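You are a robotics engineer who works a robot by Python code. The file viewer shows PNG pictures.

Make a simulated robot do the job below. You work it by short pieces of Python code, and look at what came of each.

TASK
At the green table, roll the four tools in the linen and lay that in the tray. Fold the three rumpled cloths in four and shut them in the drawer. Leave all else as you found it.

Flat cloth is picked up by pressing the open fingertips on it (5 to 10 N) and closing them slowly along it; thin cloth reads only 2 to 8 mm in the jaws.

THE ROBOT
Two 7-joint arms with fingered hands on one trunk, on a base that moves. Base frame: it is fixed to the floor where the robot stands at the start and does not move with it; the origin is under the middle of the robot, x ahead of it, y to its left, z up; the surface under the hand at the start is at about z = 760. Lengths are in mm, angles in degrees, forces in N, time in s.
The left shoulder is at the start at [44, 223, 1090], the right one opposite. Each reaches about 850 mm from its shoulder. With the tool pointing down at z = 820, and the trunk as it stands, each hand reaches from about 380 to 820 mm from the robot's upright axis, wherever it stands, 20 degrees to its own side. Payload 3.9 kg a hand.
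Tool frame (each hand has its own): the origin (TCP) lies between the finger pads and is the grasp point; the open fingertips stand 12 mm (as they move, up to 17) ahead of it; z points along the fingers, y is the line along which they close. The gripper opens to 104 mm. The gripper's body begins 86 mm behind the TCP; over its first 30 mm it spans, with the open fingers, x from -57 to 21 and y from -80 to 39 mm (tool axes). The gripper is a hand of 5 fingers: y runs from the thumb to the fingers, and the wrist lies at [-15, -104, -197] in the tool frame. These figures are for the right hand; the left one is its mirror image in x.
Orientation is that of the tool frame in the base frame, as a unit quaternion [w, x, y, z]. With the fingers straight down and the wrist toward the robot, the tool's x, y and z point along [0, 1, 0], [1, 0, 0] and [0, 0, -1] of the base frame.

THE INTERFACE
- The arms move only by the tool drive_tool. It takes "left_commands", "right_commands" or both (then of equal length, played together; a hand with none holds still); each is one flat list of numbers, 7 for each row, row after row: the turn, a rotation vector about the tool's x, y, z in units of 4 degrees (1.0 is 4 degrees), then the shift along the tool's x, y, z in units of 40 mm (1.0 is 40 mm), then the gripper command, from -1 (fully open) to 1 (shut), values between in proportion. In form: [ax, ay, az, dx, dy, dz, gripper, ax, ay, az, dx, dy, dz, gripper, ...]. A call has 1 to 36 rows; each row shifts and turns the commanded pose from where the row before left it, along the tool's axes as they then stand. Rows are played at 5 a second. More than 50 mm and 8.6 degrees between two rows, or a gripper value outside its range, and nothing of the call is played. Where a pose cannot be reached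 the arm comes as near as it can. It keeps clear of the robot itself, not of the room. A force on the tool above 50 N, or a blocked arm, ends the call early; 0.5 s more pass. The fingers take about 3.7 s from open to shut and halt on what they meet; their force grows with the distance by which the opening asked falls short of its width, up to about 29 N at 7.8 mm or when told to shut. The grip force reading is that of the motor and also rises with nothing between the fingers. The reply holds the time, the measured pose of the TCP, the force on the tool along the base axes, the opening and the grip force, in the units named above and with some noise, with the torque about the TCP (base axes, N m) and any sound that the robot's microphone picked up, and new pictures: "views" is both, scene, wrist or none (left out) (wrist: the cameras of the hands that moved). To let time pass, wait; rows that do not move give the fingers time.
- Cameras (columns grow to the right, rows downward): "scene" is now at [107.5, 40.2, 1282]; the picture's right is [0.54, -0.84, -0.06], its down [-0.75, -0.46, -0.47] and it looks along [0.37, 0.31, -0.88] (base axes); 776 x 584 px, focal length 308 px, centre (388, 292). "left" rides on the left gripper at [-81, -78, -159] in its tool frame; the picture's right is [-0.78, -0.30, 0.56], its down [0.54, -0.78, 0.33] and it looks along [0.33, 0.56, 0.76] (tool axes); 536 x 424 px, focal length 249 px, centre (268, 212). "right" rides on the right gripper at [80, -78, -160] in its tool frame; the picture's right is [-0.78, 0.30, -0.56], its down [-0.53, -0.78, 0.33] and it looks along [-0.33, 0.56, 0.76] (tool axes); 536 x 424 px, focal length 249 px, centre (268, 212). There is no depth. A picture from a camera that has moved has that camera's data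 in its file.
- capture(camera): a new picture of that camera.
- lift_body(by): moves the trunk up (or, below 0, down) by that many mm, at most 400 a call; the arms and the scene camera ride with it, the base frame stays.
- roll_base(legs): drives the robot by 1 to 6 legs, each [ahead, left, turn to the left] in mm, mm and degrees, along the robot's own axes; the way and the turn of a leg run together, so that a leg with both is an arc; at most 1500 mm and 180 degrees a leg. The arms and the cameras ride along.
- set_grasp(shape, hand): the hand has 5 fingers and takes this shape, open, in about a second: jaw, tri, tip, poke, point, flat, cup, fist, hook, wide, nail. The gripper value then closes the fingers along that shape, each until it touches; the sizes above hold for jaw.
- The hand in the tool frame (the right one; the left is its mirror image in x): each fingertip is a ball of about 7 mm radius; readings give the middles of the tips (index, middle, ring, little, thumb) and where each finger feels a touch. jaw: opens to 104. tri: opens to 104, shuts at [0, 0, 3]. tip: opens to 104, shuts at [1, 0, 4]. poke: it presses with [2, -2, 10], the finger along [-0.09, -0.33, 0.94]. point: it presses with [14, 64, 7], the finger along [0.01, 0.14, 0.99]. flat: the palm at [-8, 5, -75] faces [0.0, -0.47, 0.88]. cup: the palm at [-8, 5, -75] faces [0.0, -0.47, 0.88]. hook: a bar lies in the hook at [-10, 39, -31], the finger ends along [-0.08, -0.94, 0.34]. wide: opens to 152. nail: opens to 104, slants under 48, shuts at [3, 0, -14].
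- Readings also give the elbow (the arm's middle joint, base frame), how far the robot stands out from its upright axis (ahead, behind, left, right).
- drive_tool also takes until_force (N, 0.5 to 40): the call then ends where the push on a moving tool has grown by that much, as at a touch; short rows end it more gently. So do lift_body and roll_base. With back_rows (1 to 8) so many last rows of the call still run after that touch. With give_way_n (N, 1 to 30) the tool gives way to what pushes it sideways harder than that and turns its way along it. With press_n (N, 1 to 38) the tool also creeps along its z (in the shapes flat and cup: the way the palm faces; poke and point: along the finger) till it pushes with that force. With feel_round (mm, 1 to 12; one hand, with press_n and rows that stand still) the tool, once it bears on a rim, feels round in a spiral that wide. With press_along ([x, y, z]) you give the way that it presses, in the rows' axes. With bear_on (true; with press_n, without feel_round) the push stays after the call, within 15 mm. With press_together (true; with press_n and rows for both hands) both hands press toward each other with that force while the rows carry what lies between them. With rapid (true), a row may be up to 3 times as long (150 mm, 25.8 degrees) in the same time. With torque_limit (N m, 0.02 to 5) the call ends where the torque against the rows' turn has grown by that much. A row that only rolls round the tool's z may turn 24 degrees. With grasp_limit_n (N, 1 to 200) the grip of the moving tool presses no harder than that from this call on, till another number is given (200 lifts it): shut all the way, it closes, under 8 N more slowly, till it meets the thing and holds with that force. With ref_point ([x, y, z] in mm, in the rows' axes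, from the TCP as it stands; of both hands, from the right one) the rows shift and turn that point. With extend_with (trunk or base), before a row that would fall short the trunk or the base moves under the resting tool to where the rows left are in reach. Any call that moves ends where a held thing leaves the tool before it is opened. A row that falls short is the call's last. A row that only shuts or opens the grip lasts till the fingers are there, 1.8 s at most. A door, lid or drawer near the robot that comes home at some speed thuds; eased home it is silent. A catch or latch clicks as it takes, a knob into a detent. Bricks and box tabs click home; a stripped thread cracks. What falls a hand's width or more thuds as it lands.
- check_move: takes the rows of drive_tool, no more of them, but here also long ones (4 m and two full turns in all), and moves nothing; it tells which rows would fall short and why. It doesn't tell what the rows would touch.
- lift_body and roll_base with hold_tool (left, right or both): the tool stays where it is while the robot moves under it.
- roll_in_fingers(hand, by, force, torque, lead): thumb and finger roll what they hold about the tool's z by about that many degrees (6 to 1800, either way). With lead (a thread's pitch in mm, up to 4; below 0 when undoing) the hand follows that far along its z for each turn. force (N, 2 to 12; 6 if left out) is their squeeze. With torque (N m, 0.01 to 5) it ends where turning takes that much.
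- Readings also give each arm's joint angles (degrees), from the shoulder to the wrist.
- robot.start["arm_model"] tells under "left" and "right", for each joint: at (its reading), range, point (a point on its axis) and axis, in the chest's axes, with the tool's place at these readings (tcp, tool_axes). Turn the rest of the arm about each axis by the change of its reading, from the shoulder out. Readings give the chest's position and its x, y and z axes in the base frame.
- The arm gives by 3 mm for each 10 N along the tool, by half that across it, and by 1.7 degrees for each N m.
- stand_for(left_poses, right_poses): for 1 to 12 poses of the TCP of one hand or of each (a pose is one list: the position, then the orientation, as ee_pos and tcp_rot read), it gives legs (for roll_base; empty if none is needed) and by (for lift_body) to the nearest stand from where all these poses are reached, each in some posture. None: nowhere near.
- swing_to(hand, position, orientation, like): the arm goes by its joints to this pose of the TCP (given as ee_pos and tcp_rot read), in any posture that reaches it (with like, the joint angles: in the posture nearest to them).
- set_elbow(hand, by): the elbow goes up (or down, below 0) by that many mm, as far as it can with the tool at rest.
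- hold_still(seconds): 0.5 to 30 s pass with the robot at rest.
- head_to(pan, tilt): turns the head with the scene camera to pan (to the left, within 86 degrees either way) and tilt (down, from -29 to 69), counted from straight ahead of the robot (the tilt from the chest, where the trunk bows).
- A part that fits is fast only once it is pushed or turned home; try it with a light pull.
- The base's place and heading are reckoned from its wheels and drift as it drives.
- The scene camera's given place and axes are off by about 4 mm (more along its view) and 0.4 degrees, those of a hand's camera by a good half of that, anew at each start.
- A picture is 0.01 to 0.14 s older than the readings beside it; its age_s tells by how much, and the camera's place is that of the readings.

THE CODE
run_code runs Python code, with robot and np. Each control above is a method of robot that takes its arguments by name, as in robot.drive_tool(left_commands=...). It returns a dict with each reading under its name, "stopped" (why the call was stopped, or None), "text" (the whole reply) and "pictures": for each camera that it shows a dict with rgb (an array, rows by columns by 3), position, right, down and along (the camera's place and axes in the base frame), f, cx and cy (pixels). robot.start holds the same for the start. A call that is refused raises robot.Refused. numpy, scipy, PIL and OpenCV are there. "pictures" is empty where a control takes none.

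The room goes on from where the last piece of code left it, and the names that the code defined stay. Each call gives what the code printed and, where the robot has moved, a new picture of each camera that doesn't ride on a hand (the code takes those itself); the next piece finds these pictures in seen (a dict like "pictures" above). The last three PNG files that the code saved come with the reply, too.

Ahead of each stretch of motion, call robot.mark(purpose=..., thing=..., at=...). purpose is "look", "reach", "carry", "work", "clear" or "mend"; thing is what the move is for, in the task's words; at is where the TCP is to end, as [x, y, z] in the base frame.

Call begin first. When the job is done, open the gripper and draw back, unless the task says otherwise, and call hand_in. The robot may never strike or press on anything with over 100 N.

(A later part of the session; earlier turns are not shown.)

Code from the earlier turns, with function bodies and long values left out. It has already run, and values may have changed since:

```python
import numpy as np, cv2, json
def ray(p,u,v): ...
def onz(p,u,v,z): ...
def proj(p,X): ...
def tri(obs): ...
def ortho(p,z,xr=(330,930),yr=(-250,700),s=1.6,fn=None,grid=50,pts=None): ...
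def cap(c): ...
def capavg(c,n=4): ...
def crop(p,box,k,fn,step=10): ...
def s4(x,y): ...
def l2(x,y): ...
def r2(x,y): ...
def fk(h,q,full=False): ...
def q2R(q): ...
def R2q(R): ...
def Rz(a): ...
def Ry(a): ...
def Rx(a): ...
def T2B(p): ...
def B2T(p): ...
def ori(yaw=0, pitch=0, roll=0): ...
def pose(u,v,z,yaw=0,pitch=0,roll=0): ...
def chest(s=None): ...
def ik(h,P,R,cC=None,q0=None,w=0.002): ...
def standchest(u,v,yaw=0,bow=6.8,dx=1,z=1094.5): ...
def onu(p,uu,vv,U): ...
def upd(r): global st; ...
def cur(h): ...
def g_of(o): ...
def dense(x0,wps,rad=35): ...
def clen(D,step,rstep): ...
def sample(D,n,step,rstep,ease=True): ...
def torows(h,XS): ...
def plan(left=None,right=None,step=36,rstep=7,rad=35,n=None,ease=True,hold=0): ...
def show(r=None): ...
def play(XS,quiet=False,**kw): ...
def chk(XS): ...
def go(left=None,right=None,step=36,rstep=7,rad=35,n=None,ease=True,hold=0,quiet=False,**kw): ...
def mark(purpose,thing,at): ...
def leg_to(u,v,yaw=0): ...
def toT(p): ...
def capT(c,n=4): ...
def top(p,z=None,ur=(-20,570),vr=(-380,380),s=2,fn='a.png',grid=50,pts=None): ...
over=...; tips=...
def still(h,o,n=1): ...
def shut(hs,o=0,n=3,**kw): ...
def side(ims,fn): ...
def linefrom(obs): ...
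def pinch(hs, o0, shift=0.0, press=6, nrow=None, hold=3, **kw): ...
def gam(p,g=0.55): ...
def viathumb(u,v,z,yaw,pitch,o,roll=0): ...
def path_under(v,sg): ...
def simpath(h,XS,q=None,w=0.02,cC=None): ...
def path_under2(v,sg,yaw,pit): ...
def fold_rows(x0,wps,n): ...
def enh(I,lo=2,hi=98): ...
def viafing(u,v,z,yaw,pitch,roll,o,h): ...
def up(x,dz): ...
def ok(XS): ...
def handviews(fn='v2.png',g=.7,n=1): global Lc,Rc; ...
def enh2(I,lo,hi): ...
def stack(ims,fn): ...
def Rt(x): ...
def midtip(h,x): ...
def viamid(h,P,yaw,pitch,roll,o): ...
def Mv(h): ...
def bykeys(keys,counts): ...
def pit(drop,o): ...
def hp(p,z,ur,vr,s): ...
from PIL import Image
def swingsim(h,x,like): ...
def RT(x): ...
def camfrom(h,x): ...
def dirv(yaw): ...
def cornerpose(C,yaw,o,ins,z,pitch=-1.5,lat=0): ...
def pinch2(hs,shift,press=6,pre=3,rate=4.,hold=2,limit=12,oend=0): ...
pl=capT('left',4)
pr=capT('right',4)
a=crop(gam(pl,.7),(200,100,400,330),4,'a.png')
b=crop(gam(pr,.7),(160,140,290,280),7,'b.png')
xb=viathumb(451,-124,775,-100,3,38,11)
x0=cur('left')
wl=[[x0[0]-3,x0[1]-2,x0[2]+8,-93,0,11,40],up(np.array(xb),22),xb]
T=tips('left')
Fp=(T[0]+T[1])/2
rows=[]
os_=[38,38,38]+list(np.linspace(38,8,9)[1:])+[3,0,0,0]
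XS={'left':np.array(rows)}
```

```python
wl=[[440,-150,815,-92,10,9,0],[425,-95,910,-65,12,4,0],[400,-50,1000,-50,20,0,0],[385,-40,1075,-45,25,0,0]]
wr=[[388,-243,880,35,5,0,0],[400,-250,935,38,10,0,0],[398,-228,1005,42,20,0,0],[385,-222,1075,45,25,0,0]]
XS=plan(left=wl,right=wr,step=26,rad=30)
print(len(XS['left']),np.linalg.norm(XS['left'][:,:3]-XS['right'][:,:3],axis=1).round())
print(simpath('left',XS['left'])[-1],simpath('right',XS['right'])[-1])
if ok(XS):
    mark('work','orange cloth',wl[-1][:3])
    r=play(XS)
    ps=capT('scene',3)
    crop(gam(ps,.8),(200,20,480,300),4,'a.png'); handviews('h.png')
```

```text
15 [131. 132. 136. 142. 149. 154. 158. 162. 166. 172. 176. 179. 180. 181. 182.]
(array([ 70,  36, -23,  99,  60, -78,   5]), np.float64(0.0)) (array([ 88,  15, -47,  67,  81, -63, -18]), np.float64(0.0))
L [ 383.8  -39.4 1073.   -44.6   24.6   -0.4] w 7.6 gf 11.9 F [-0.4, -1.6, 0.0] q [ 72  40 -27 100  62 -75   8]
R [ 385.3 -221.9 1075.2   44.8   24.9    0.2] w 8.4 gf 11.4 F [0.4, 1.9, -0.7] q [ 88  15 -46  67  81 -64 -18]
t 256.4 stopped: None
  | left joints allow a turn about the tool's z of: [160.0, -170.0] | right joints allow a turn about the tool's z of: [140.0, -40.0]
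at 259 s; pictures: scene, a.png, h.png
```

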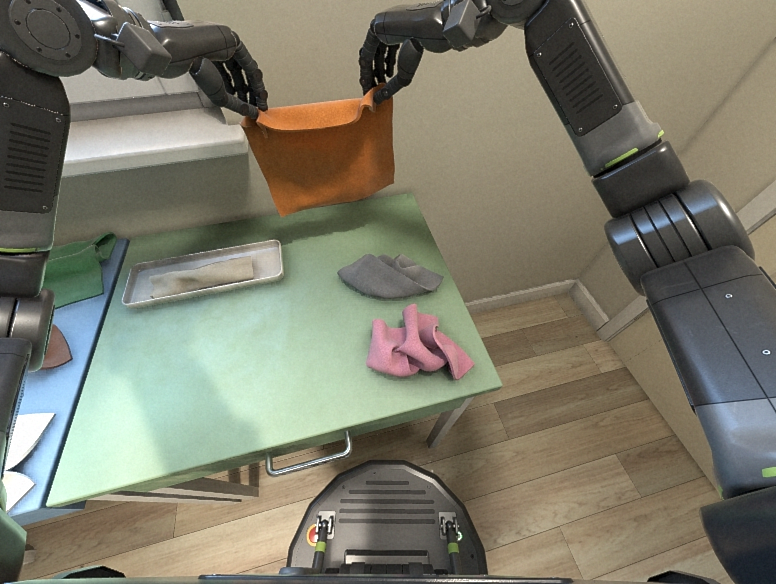

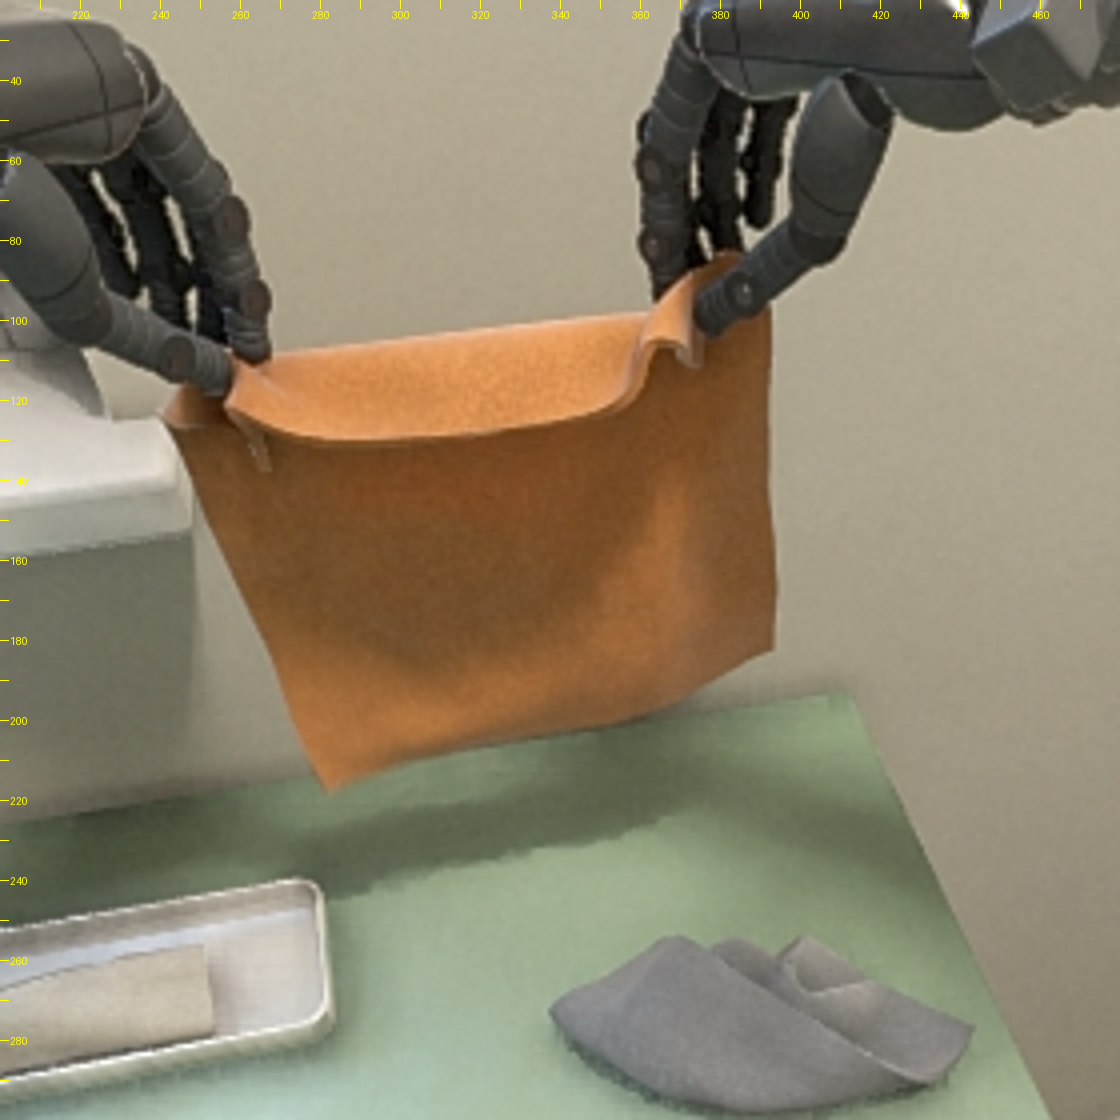

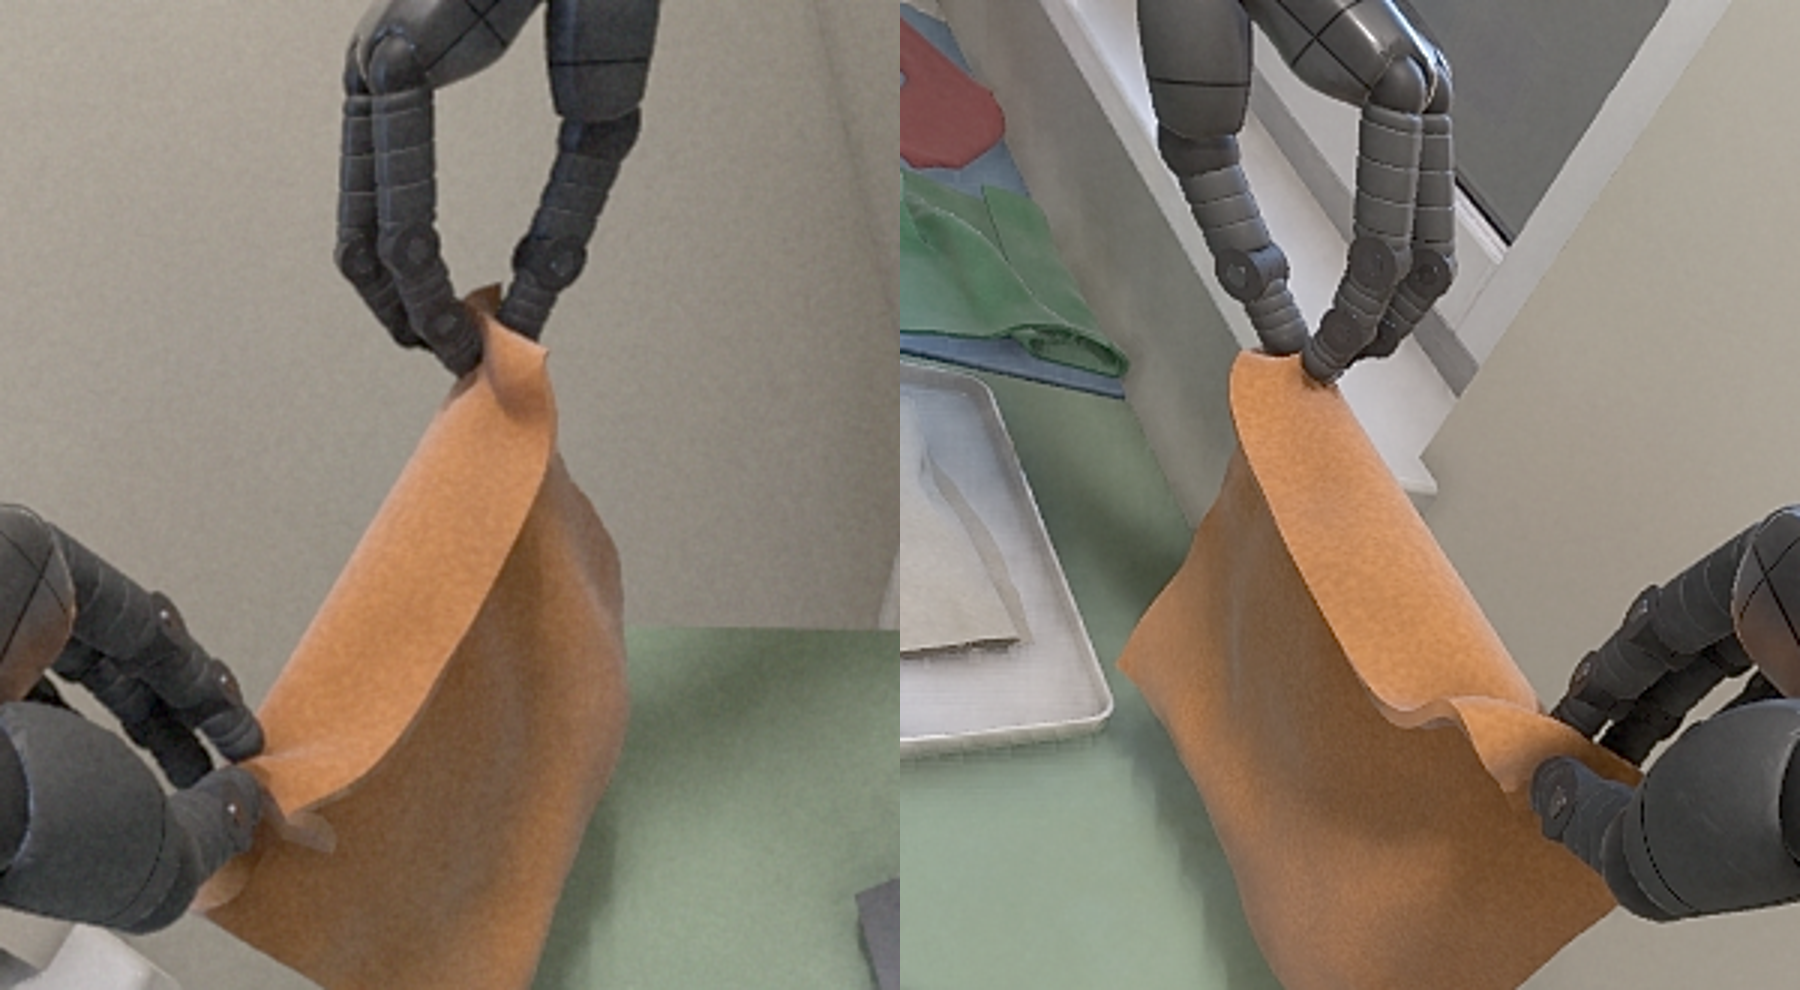

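```python
pr=capT('right',2); pl=capT('left',2)
X,e=tri([(ps,282.5,217.7),(pr,108.3,220.7)]); print('left bottom',X.round(1),e)
xl,xr=cur('left'),cur('right')
XS=plan(left=[[xl[0],xl[1]-4,1074]],right=[[xr[0],xr[1]+4,1074]],n=2)
mark('carry','orange cloth',[240,165,1074])
r=play(XS)
r=robot.roll_base(legs=[leg_to(-385,-40,0)]); upd(r); show(r)
ps=capT('scene',2); pl=capT('left',2); pr=capT('right',2)
a=over(gam(pl,.7),[],None,2,(136,0,536,424)); b=over(gam(pr,.7),[],None,2,(0,0,400,424)); side([a,b],'a.png')
```

```text
left bottom [393.9 -23.2 867.2] [array([0.1, 0.1]), array([ 0.1, -0.2])]
L [ 383.7  -43.4 1074.2  -44.6   24.6   -0.4] w 7.6 gf 11.5 F [0.1, 0.0, -0.3] q [ 72  39 -28 100  62 -75   8]
R [ 385.6 -218.7 1074.1   44.8   24.9    0.2] w 8.4 gf 12.0 F [0.2, 0.2, -0.8] q [ 88  15 -46  67  81 -64 -17]
t 259.5 stopped: None
  | left joints allow a turn about the tool's z of: [160.0, -170.0] | right joints allow a turn about the tool's z of: [140.0, -40.0]
L [ 221.7  148.3 1073.7  -30.5   24.7   -0.1] w 7.6 gf 12.3 F [-0.1, 0.0, -0.2] q [ 72  39 -28 100  62 -75   8]
R [ 266.2  -20.9 1073.5   59.    25.     0.2] w 8.4 gf 12.0 F [-0.2, 0.5, -0.8] q [ 88  15 -46  68  80 -63 -17]
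t 261.7 stopped: None
at 266 s; pictures: scene, a.png
```

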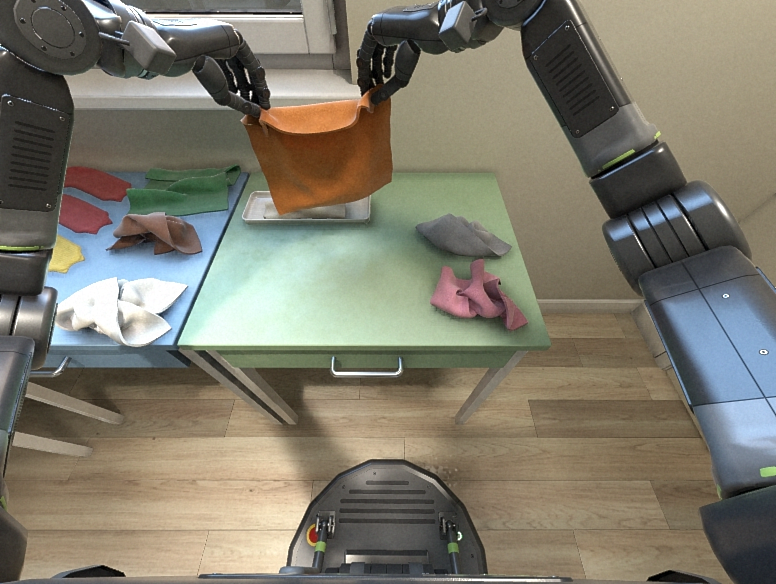

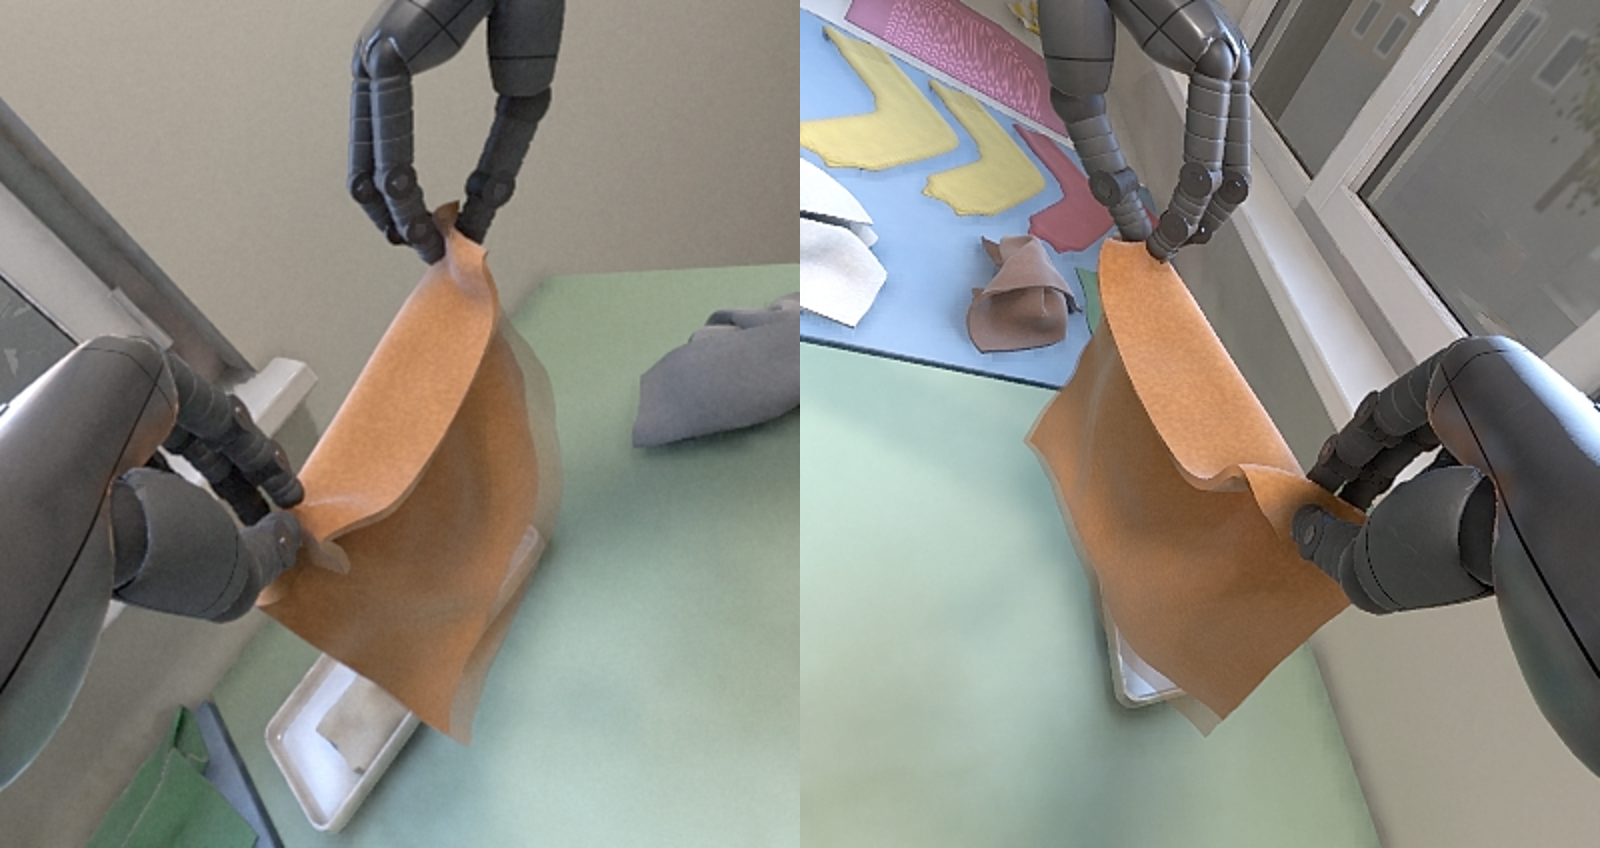

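```python
def two(c,half,yaw,pitch,o=0,dl=(0,0,0),dr=(0,0,0)):
    return [c[0]+dl[0],c[1]+half+dl[1],c[2]+dl[2],-yaw,pitch,0,o],[c[0]+dr[0],c[1]-half+dr[1],c[2]+dr[2],yaw,pitch,0,o]
def plan2(W,**kw):
    # both hands in step: waypoints are pairs, sampled on one common clock
    X0=np.r_[cur('left'),cur('right')]; X=[X0]+[np.r_[a,b] for a,b in W]; rad=kw.get('rad',30)
    def L(a,b): d=a-b; return max(np.linalg.norm(d[:3]),np.linalg.norm(d[7:10]),5*np.linalg.norm(d[3:6]),5*np.linalg.norm(d[10:13]),1e-6)
    out=[X[0]]
    for i in range(1,len(X)-1):
        a,b,c=X[i-1:i+2]; p=b+(a-b)*min(.5,rad/L(a,b)); q=b+(c-b)*min(.5,rad/L(b,c))
        out+=[(1-t)**2*p+2*t*(1-t)*b+t*t*q for t in np.linspace(0,1,12)]
    out.append(X[-1]); D=np.array(out); s=np.r_[0,np.cumsum([L(D[i+1],D[i]) for i in range(len(D)-1)])]
    n=max(1,int(np.ceil(s[-1]/kw.get('step',25)))); w=np.ones(n+2 if n>=3 else n)
    if n>=3: w[0]=.45; w[1]=.85; w[-1]=.35; w[-2]=.7
    t=np.cumsum(w)/w.sum()*s[-1]; Y=np.stack([np.interp(t,s,D[:,k]) for k in range(14)],1)
    return {'left':Y[:,:7],'right':Y[:,7:]}
W=[two((150,185,1020),87.5,45,20),two((128,195,975),87.5,45,18),two((165,195,958),87.5,45,18),two((272,195,872),87.5,45,18)]
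XS=plan2(W,step=22,rad=22)
print(len(XS['left']),np.linalg.norm(XS['left'][:,:3]-XS['right'][:,:3],axis=1).round())
print(simpath('left',XS['left'])[-1],simpath('right',XS['right'])[-1])
def look(fn='a.png',box=(200,170,440,360),k=4,n=1):
    global ps,pl,pr
    ps=capT('scene',n); pl=capT('left',n); pr=capT('right',n)
    a=crop(gam(pl,.7),(136,0,536,424),2,'b.png',20); b=crop(gam(pr,.7),(0,0,400,424),2,'b.png',20); side([a,b],'b.png')
    crop(gam(ps,.8),box,k,fn)
if ok(XS):
    mark('work','orange cloth',W[-1][0][:3])
    r=play(XS); look()
```

```text
20 [175. 174. 174. 174. 174. 174. 174. 174. 175. 175. 175. 175. 175. 175. 175. 175. 175. 175. 175. 175.]
(array([ 59,  39, -21,  62,  83, -70, -48]), np.float64(0.0)) (array([ 77,  -1, -64,  58,  51, -45,  10]), np.float64(0.0))
L [272.6 281.8 872.  -45.   18.   -0.2] w 7.3 gf 12.3 F [-0.8, -0.1, -0.1] q [ 60  39 -22  63  83 -70 -48]
R [271.3 108.5 872.5  45.3  18.1   0.2] w 7.3 gf 12.0 F [-0.1, 0.4, -0.7] q [ 77  -1 -64  59  51 -46   9]
t 272.5 stopped: None
  | left joints allow a turn about the tool's z of: [40.0, -170.0] | right joints allow a turn about the tool's z of: [80.0, -40.0]
at 273 s; pictures: scene, b.png, a.png
```

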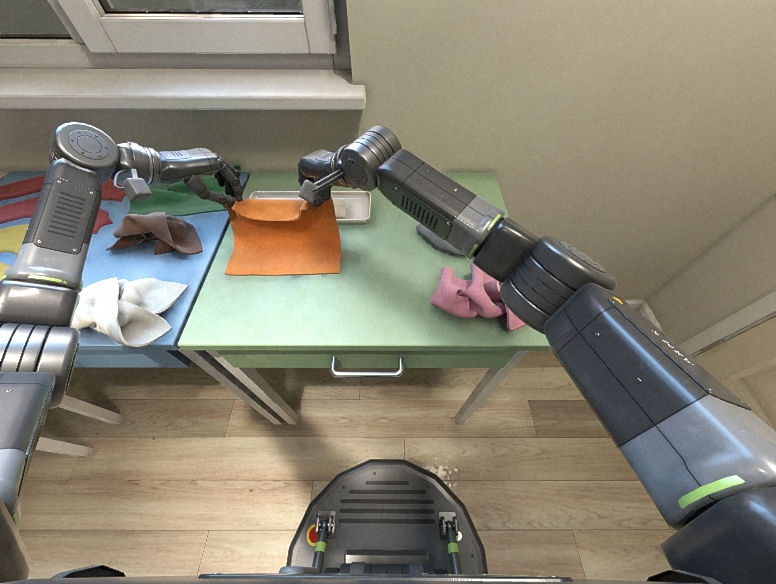

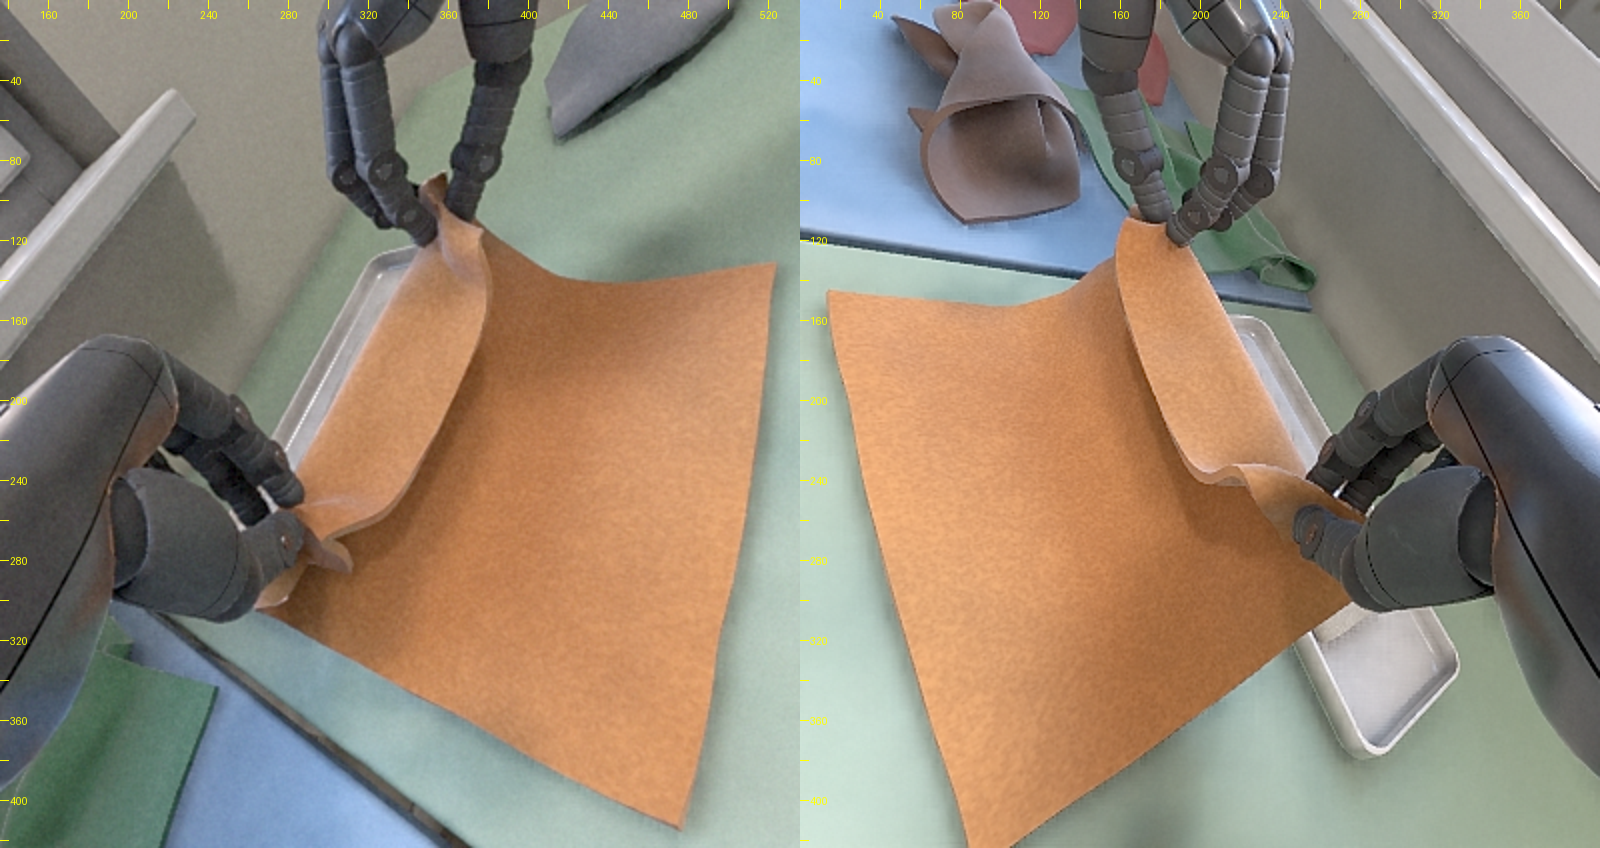

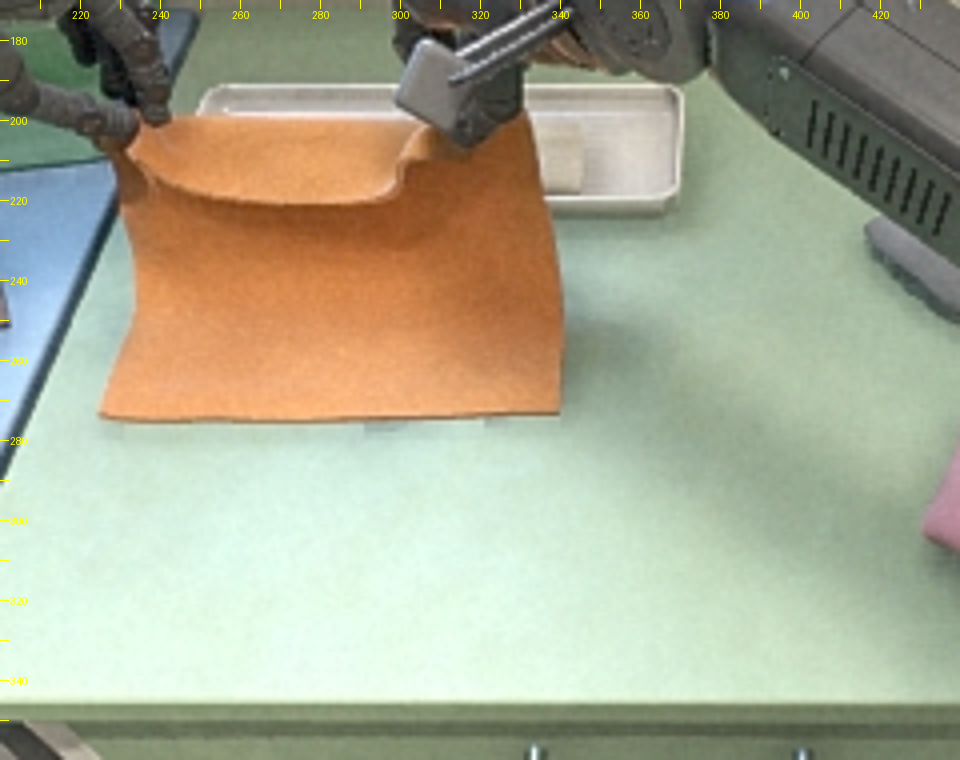

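```python
print('BL',onz(pl,476.3,414.8,762).round(1),onz(pr,13.7,145.5,763).round(1),onz(ps,224.5,274,762).round(1))
print('BR',onz(pl,523.7,131,763).round(1),onz(ps,339.8,273.2,762).round(1))
print('table edge',onz(ps,300,346,760).round(1),onz(ps,200,346,760).round(1))
for name,obs in dict(ltip=[(pl,310.5,284.5),(ps,238.5,218.5)],lipL=[(pl,297,266),(pr,163,109.5)],lipmid=[(pl,360,208),(ps,268,220.3)],lipR=[(pr,203,240),(ps,297,219.5)],rtop=[(pl,376.5,114.5),(pr,220,233)]).items():
    X,e=tri(obs); print(name,X.round(1),e)
print(tips('left').round(1),tips('right').round(1))
a=crop(gam(pl,.7),(240,60,400,320),4,'b.png',20); b=crop(gam(pr,.7),(140,70,310,320),4,'b.png',20); side([a,b],'b.png')
```

```text
BL [157.9 308.6 762. ] [161.6 308.9 763. ] [165.  314.9 762. ]
BR [164.2  63.1 763. ] [167.8  63.8 762. ]
table edge [ -4.7 122.8 760. ] [ -5.  309.6 760. ]
ltip [260.4 283.1 833.7] [array([-0.9, -0.8]), array([-0.1,  0.4])]
lipL [255.4 279.3 861.4] [array([0.3, 0.2]), array([ 0.3, -0.1])]
lipmid [240.9 211.7 844.2] [array([-2.5, -1.9]), array([-0.2,  1.2])]
lipR [256.4 152.4 834.9] [array([-0.4, -3. ]), array([1.2, 0.4])]
rtop [241.1 135.8 872.6] [array([-0.9, -0.3]), array([-1.1,  0.5])]
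[[275.1 270.7 870.7]
 [287.2 282.8 871.6]
 [296.1 298.2 872.3]
 [305.5 309.  885.3]
 [270.1 284.8 869.8]] [[277.7 121.1 872.6]
 [288.8 110.  872.1]
 [295.4  93.5 874.8]
 [304.7  81.1 886.6]
 [266.2 108.5 870.2]]
at 273 s; pictures: b.png
```

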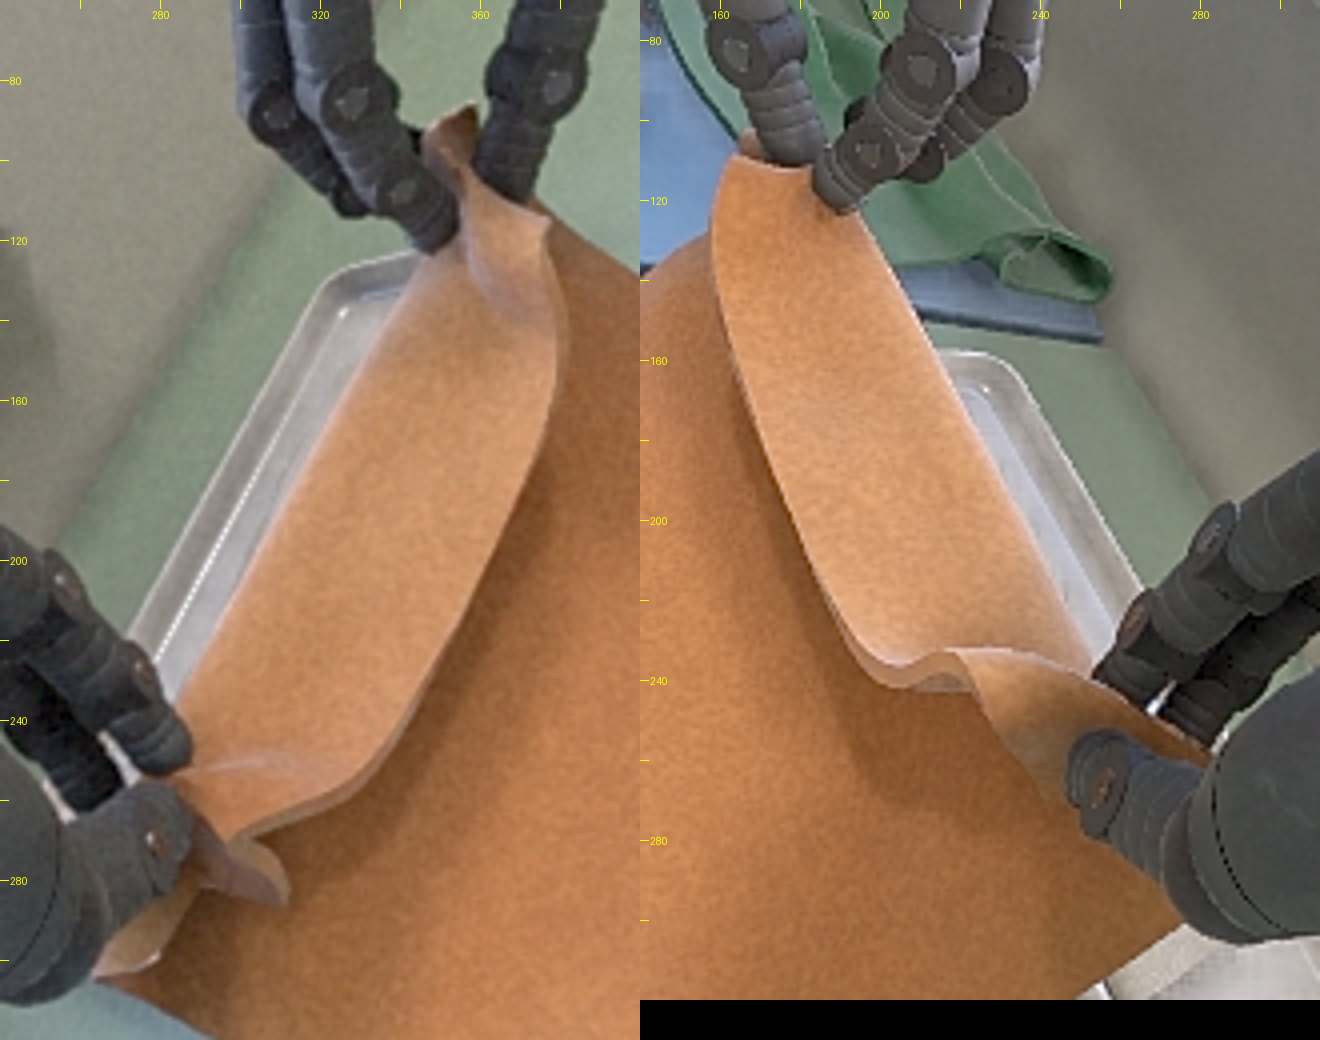

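```python
W=[two((256,195,853),87.5,45,12,dl=(-1,0,0),dr=(1,0,0)),two((222,195,828),87.5,45,0,dl=(-1.5,0,0),dr=(1.5,0,0)),two((196,195,814),87.5,45,-10,dl=(-1.5,0,0),dr=(1.5,0,0))]
XS=plan2(W,step=20,rad=20)
print(len(XS['left']),simpath('left',XS['left'])[-1],simpath('right',XS['right'])[-1])
if ok(XS):
    mark('work','orange cloth',W[-1][0][:3])
    r=play(XS); look()
```

```text
10 (array([ 59,  43, -35,  75,  69, -83, -30]), np.float64(0.0)) (array([ 80, -11, -69,  48,  57, -69,  10]), np.float64(0.0))
L [194.4 282.4 813.6 -45.   -9.8   0.2] w 7.3 gf 12.1 F [-0.8, -2.0, 0.1] q [ 59  43 -35  76  69 -83 -30]
R [198.2 108.1 813.6  44.8  -9.9  -0.4] w 6.5 gf 12.0 F [0.6, 2.2, -0.9] q [ 87  -9 -85  48  72 -62  14]
t 275.0 stopped: None
  | left joints allow a turn about the tool's z of: [60.0, -110.0] | right joints allow a turn about the tool's z of: [50.0, -30.0]
at 275 s; pictures: scene, b.png, a.png
```

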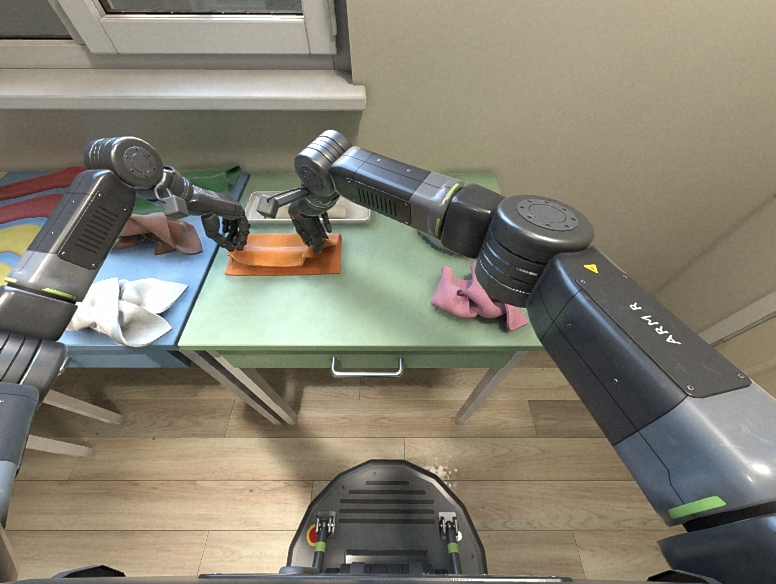

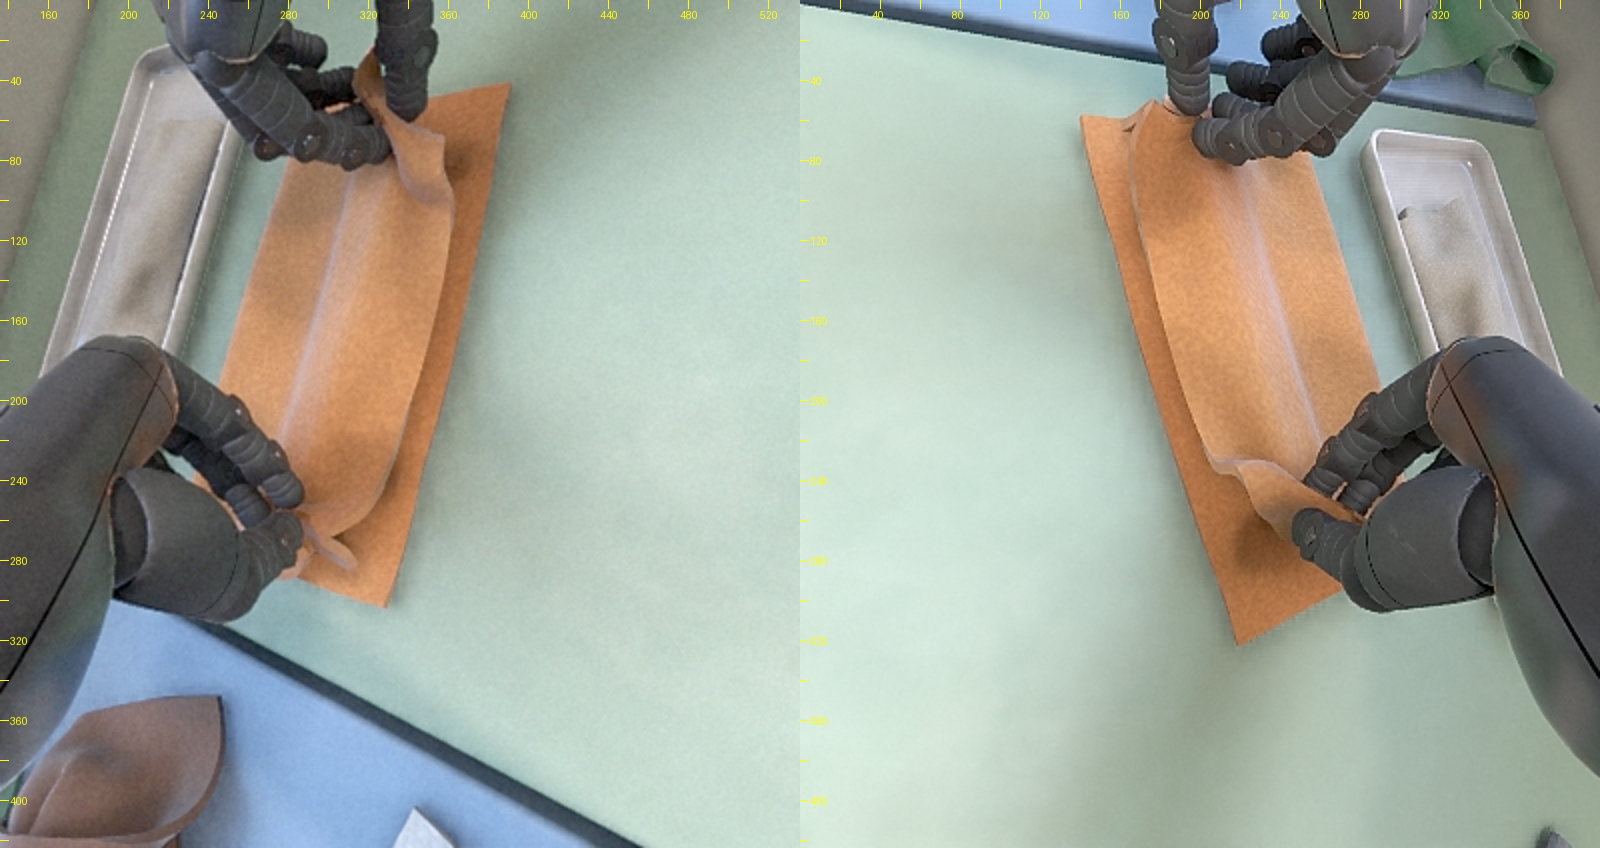

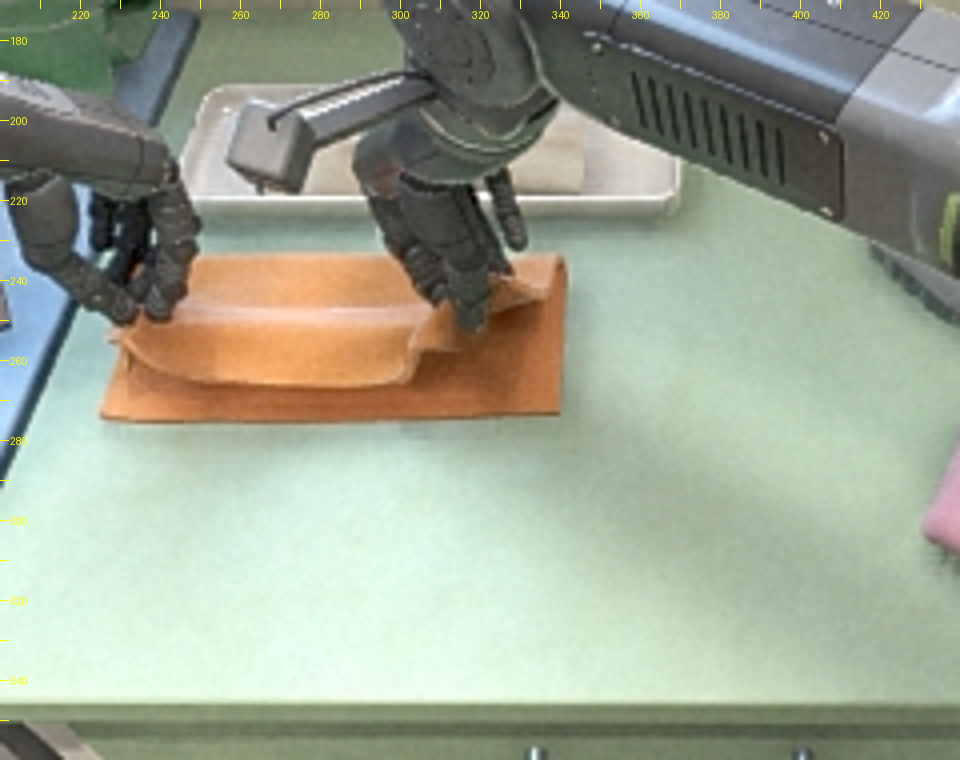

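```python
print('BL',onz(pl,329.3,303.5,762).round(1),onz(pr,140.5,57.5,763).round(1),'BR',onz(pl,391,41.5,763).round(1),onz(pr,219,322.5,762).round(1))
for name,obs in dict(ltip=[(pl,313,284),(pr,162,66.5)],lipR=[(pl,361.5,99),(pr,209,234)],rtop=[(pl,357.5,68),(pr,221,231)],rside=[(pl,324,25),(ps,336,244)],lside=[(pl,276.5,289),(pr,184,47)]).items():
    X,e=tri(obs); print(name,X.round(1),e)
def edge3(p1,poly1,p2,poly2):
    # 3-D points of an edge seen in two pictures: for each point of poly1 the best match along poly2
    poly2=np.array(poly2,float); Q=np.vstack([np.linspace(poly2[i],poly2[i+1],30) for i in range(len(poly2)-1)]); out=[]
    for a in poly1:
        res=[tri([(p1,*a),(p2,*q)]) for q in Q]; k=int(np.argmin([np.abs(np.array(e)).sum() for X,e in res])); out.append(res[k][0])
    return np.array(out).round(1)
print(edge3(pl,[(358,130),(349,180),(338,220)],ps,[(240,263),(250,265),(270,266),(290,266.2),(300,266)]))
print(edge3(pr,[(168,110),(178,155),(192,200)],ps,[(240,263),(250,265),(270,266),(290,266.2),(300,266)]))
print(tips('left').round(1),tips('right').round(1))
a=crop(gam(pl,.7),(240,10,400,320),4,'b.png',20); b=crop(gam(pr,.7),(130,20,310,330),4,'b.png',20); side([a,b],'b.png')
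```

```text
BL [156.9 309.3 762. ] [160.3 308.4 763. ] BR [163.3  64.1 763. ] [167.2  62.6 762. ]
ltip [174.6 297.9 767.4] [array([-1.3, -0.4]), array([-1.3,  0.2])]
lipR [168.2 137.9 790.7] [array([-1.7, -0.2]), array([-1.7,  0.5])]
rtop [164.9 136.6 826. ] [array([-2. , -0.3]), array([-2. ,  0.6])]
rside [215.   71.6 803.1] [array([-1. , -0.7]), array([-0.1,  0.5])]
lside [198.1 311.1 780.3] [array([1.9, 0.5]), array([ 1.8, -0.4])]
[[162.6 165.8 792.2]
 [156.8 209.7 800.1]
 [155.4 241.7 804.6]]
[[162.3 239.5 795.7]
 [161.  202.6 794.7]
 [163.2 167.1 791.7]]
[[196.5 272.2 807.5]
 [208.5 283.4 810.4]
 [217.6 299.2 811.7]
 [231.4 305.6 823.7]
 [191.5 285.8 813.5]] [[201.9 120.5 807.7]
 [214.6 108.1 808.9]
 [222.5  93.2 812.9]
 [235.8  84.9 824.6]
 [191.6 106.6 812.8]]
at 275 s; pictures: b.png
```

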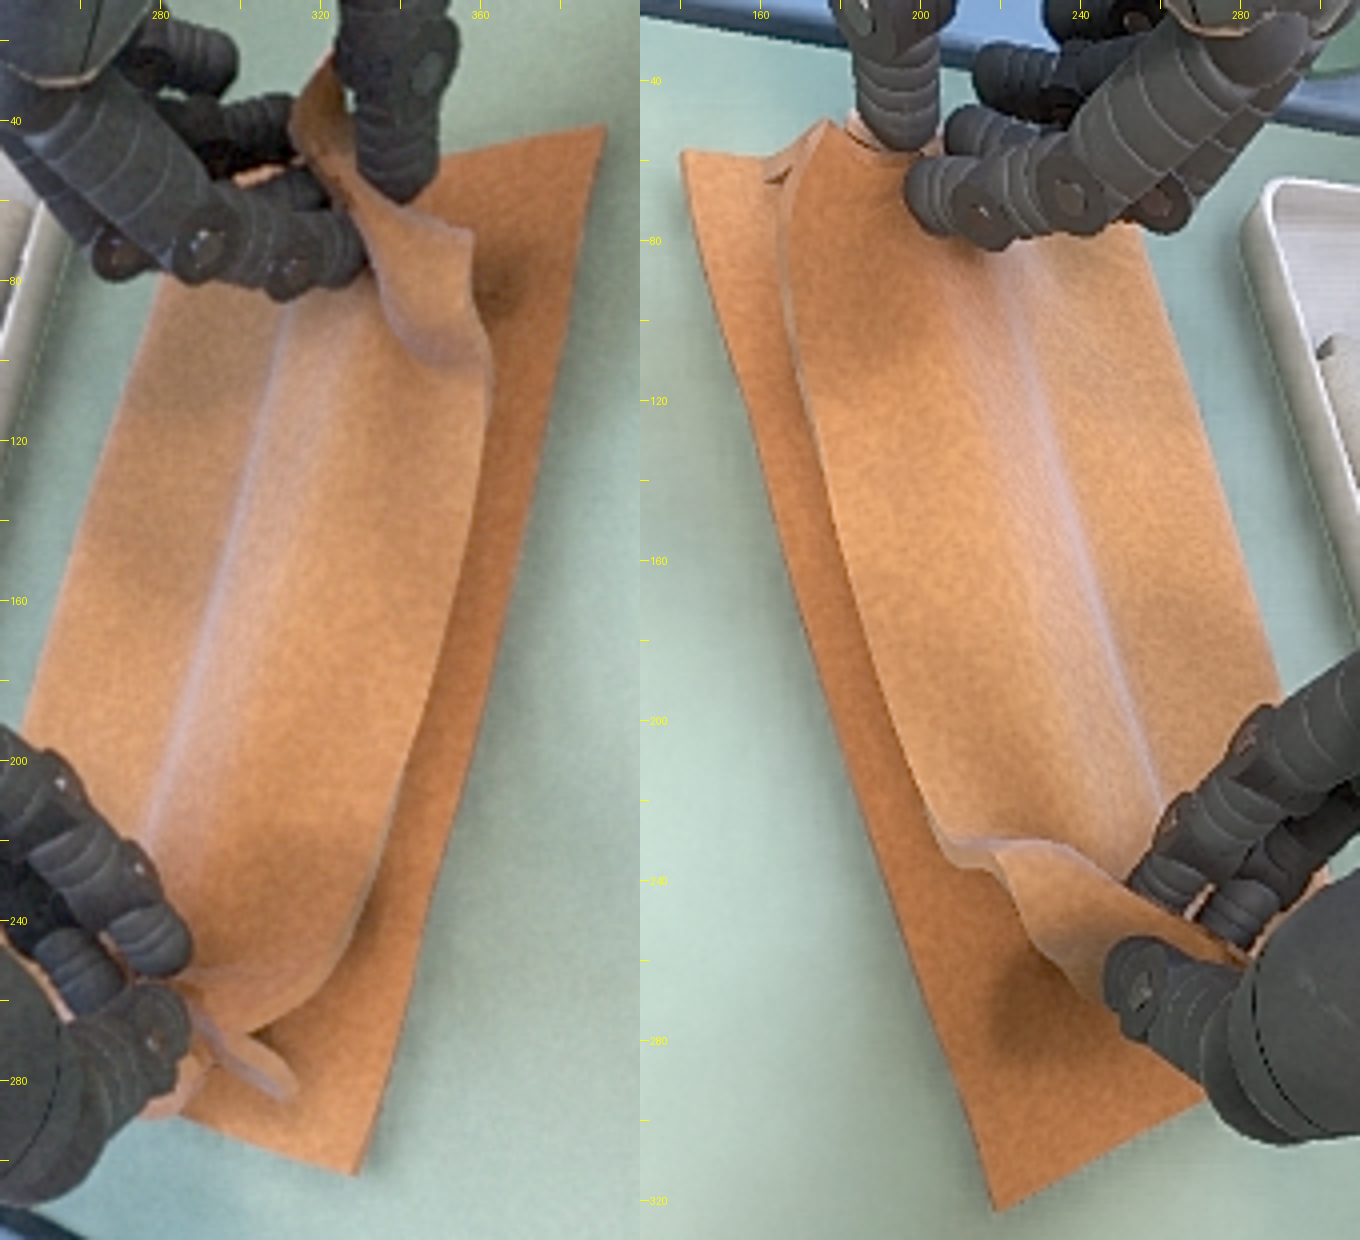

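```python
W=[two((199,195,789),85.5,45,-10,dl=(-2,0,0),dr=(2,0,0))]
XS=plan2(W,step=9)
out={}
for h in ('left','right'):
    x=XS[h][-1]; F=x[:3]+RT(x)@np.array([3 if h=='left' else -3,4+7,3.6]); rows=[]
    for o,p,z in [(12,-9,782.5),(17,-7.5,781.5),(22,-6,780.5),(27,-4.5,780),(32,-3.5,780),(37,-2.5,780),(42,-2,780),(46,-2,781),(46,-2,781)]:
        rows.append(viafing(F[0],F[1],z,x[3],p,0,o,h))
    out[h]=np.vstack([XS[h],rows]); print(h,F.round(1))
if ok(out):
    mark('work','orange cloth',out['left'][-1][:3])
    r=play(out); look(box=(200,190,370,300),k=7)
```

```text
left [206.3 275.4 783.5]
right [210.3 114.6 783.5]
L [182.6 294.9 785.8 -45.1  -2.2  -0.1] w 42.7 gf 0.1 F [-0.4, 0.1, 0.0] q [ 49  47 -29  79  75 -74 -35]
R [187.   94.7 785.5  44.9  -2.2   0.4] w 44.3 gf 0.1 F [-0.1, 0.3, -0.9] q [ 83   0 -87  64  63 -54  24]
t 278.1 stopped: None
  | left joints allow a turn about the tool's z of: [70.0, -120.0] | right joints allow a turn about the tool's z of: [70.0, -50.0]
at 278 s; pictures: scene, b.png, a.png
```

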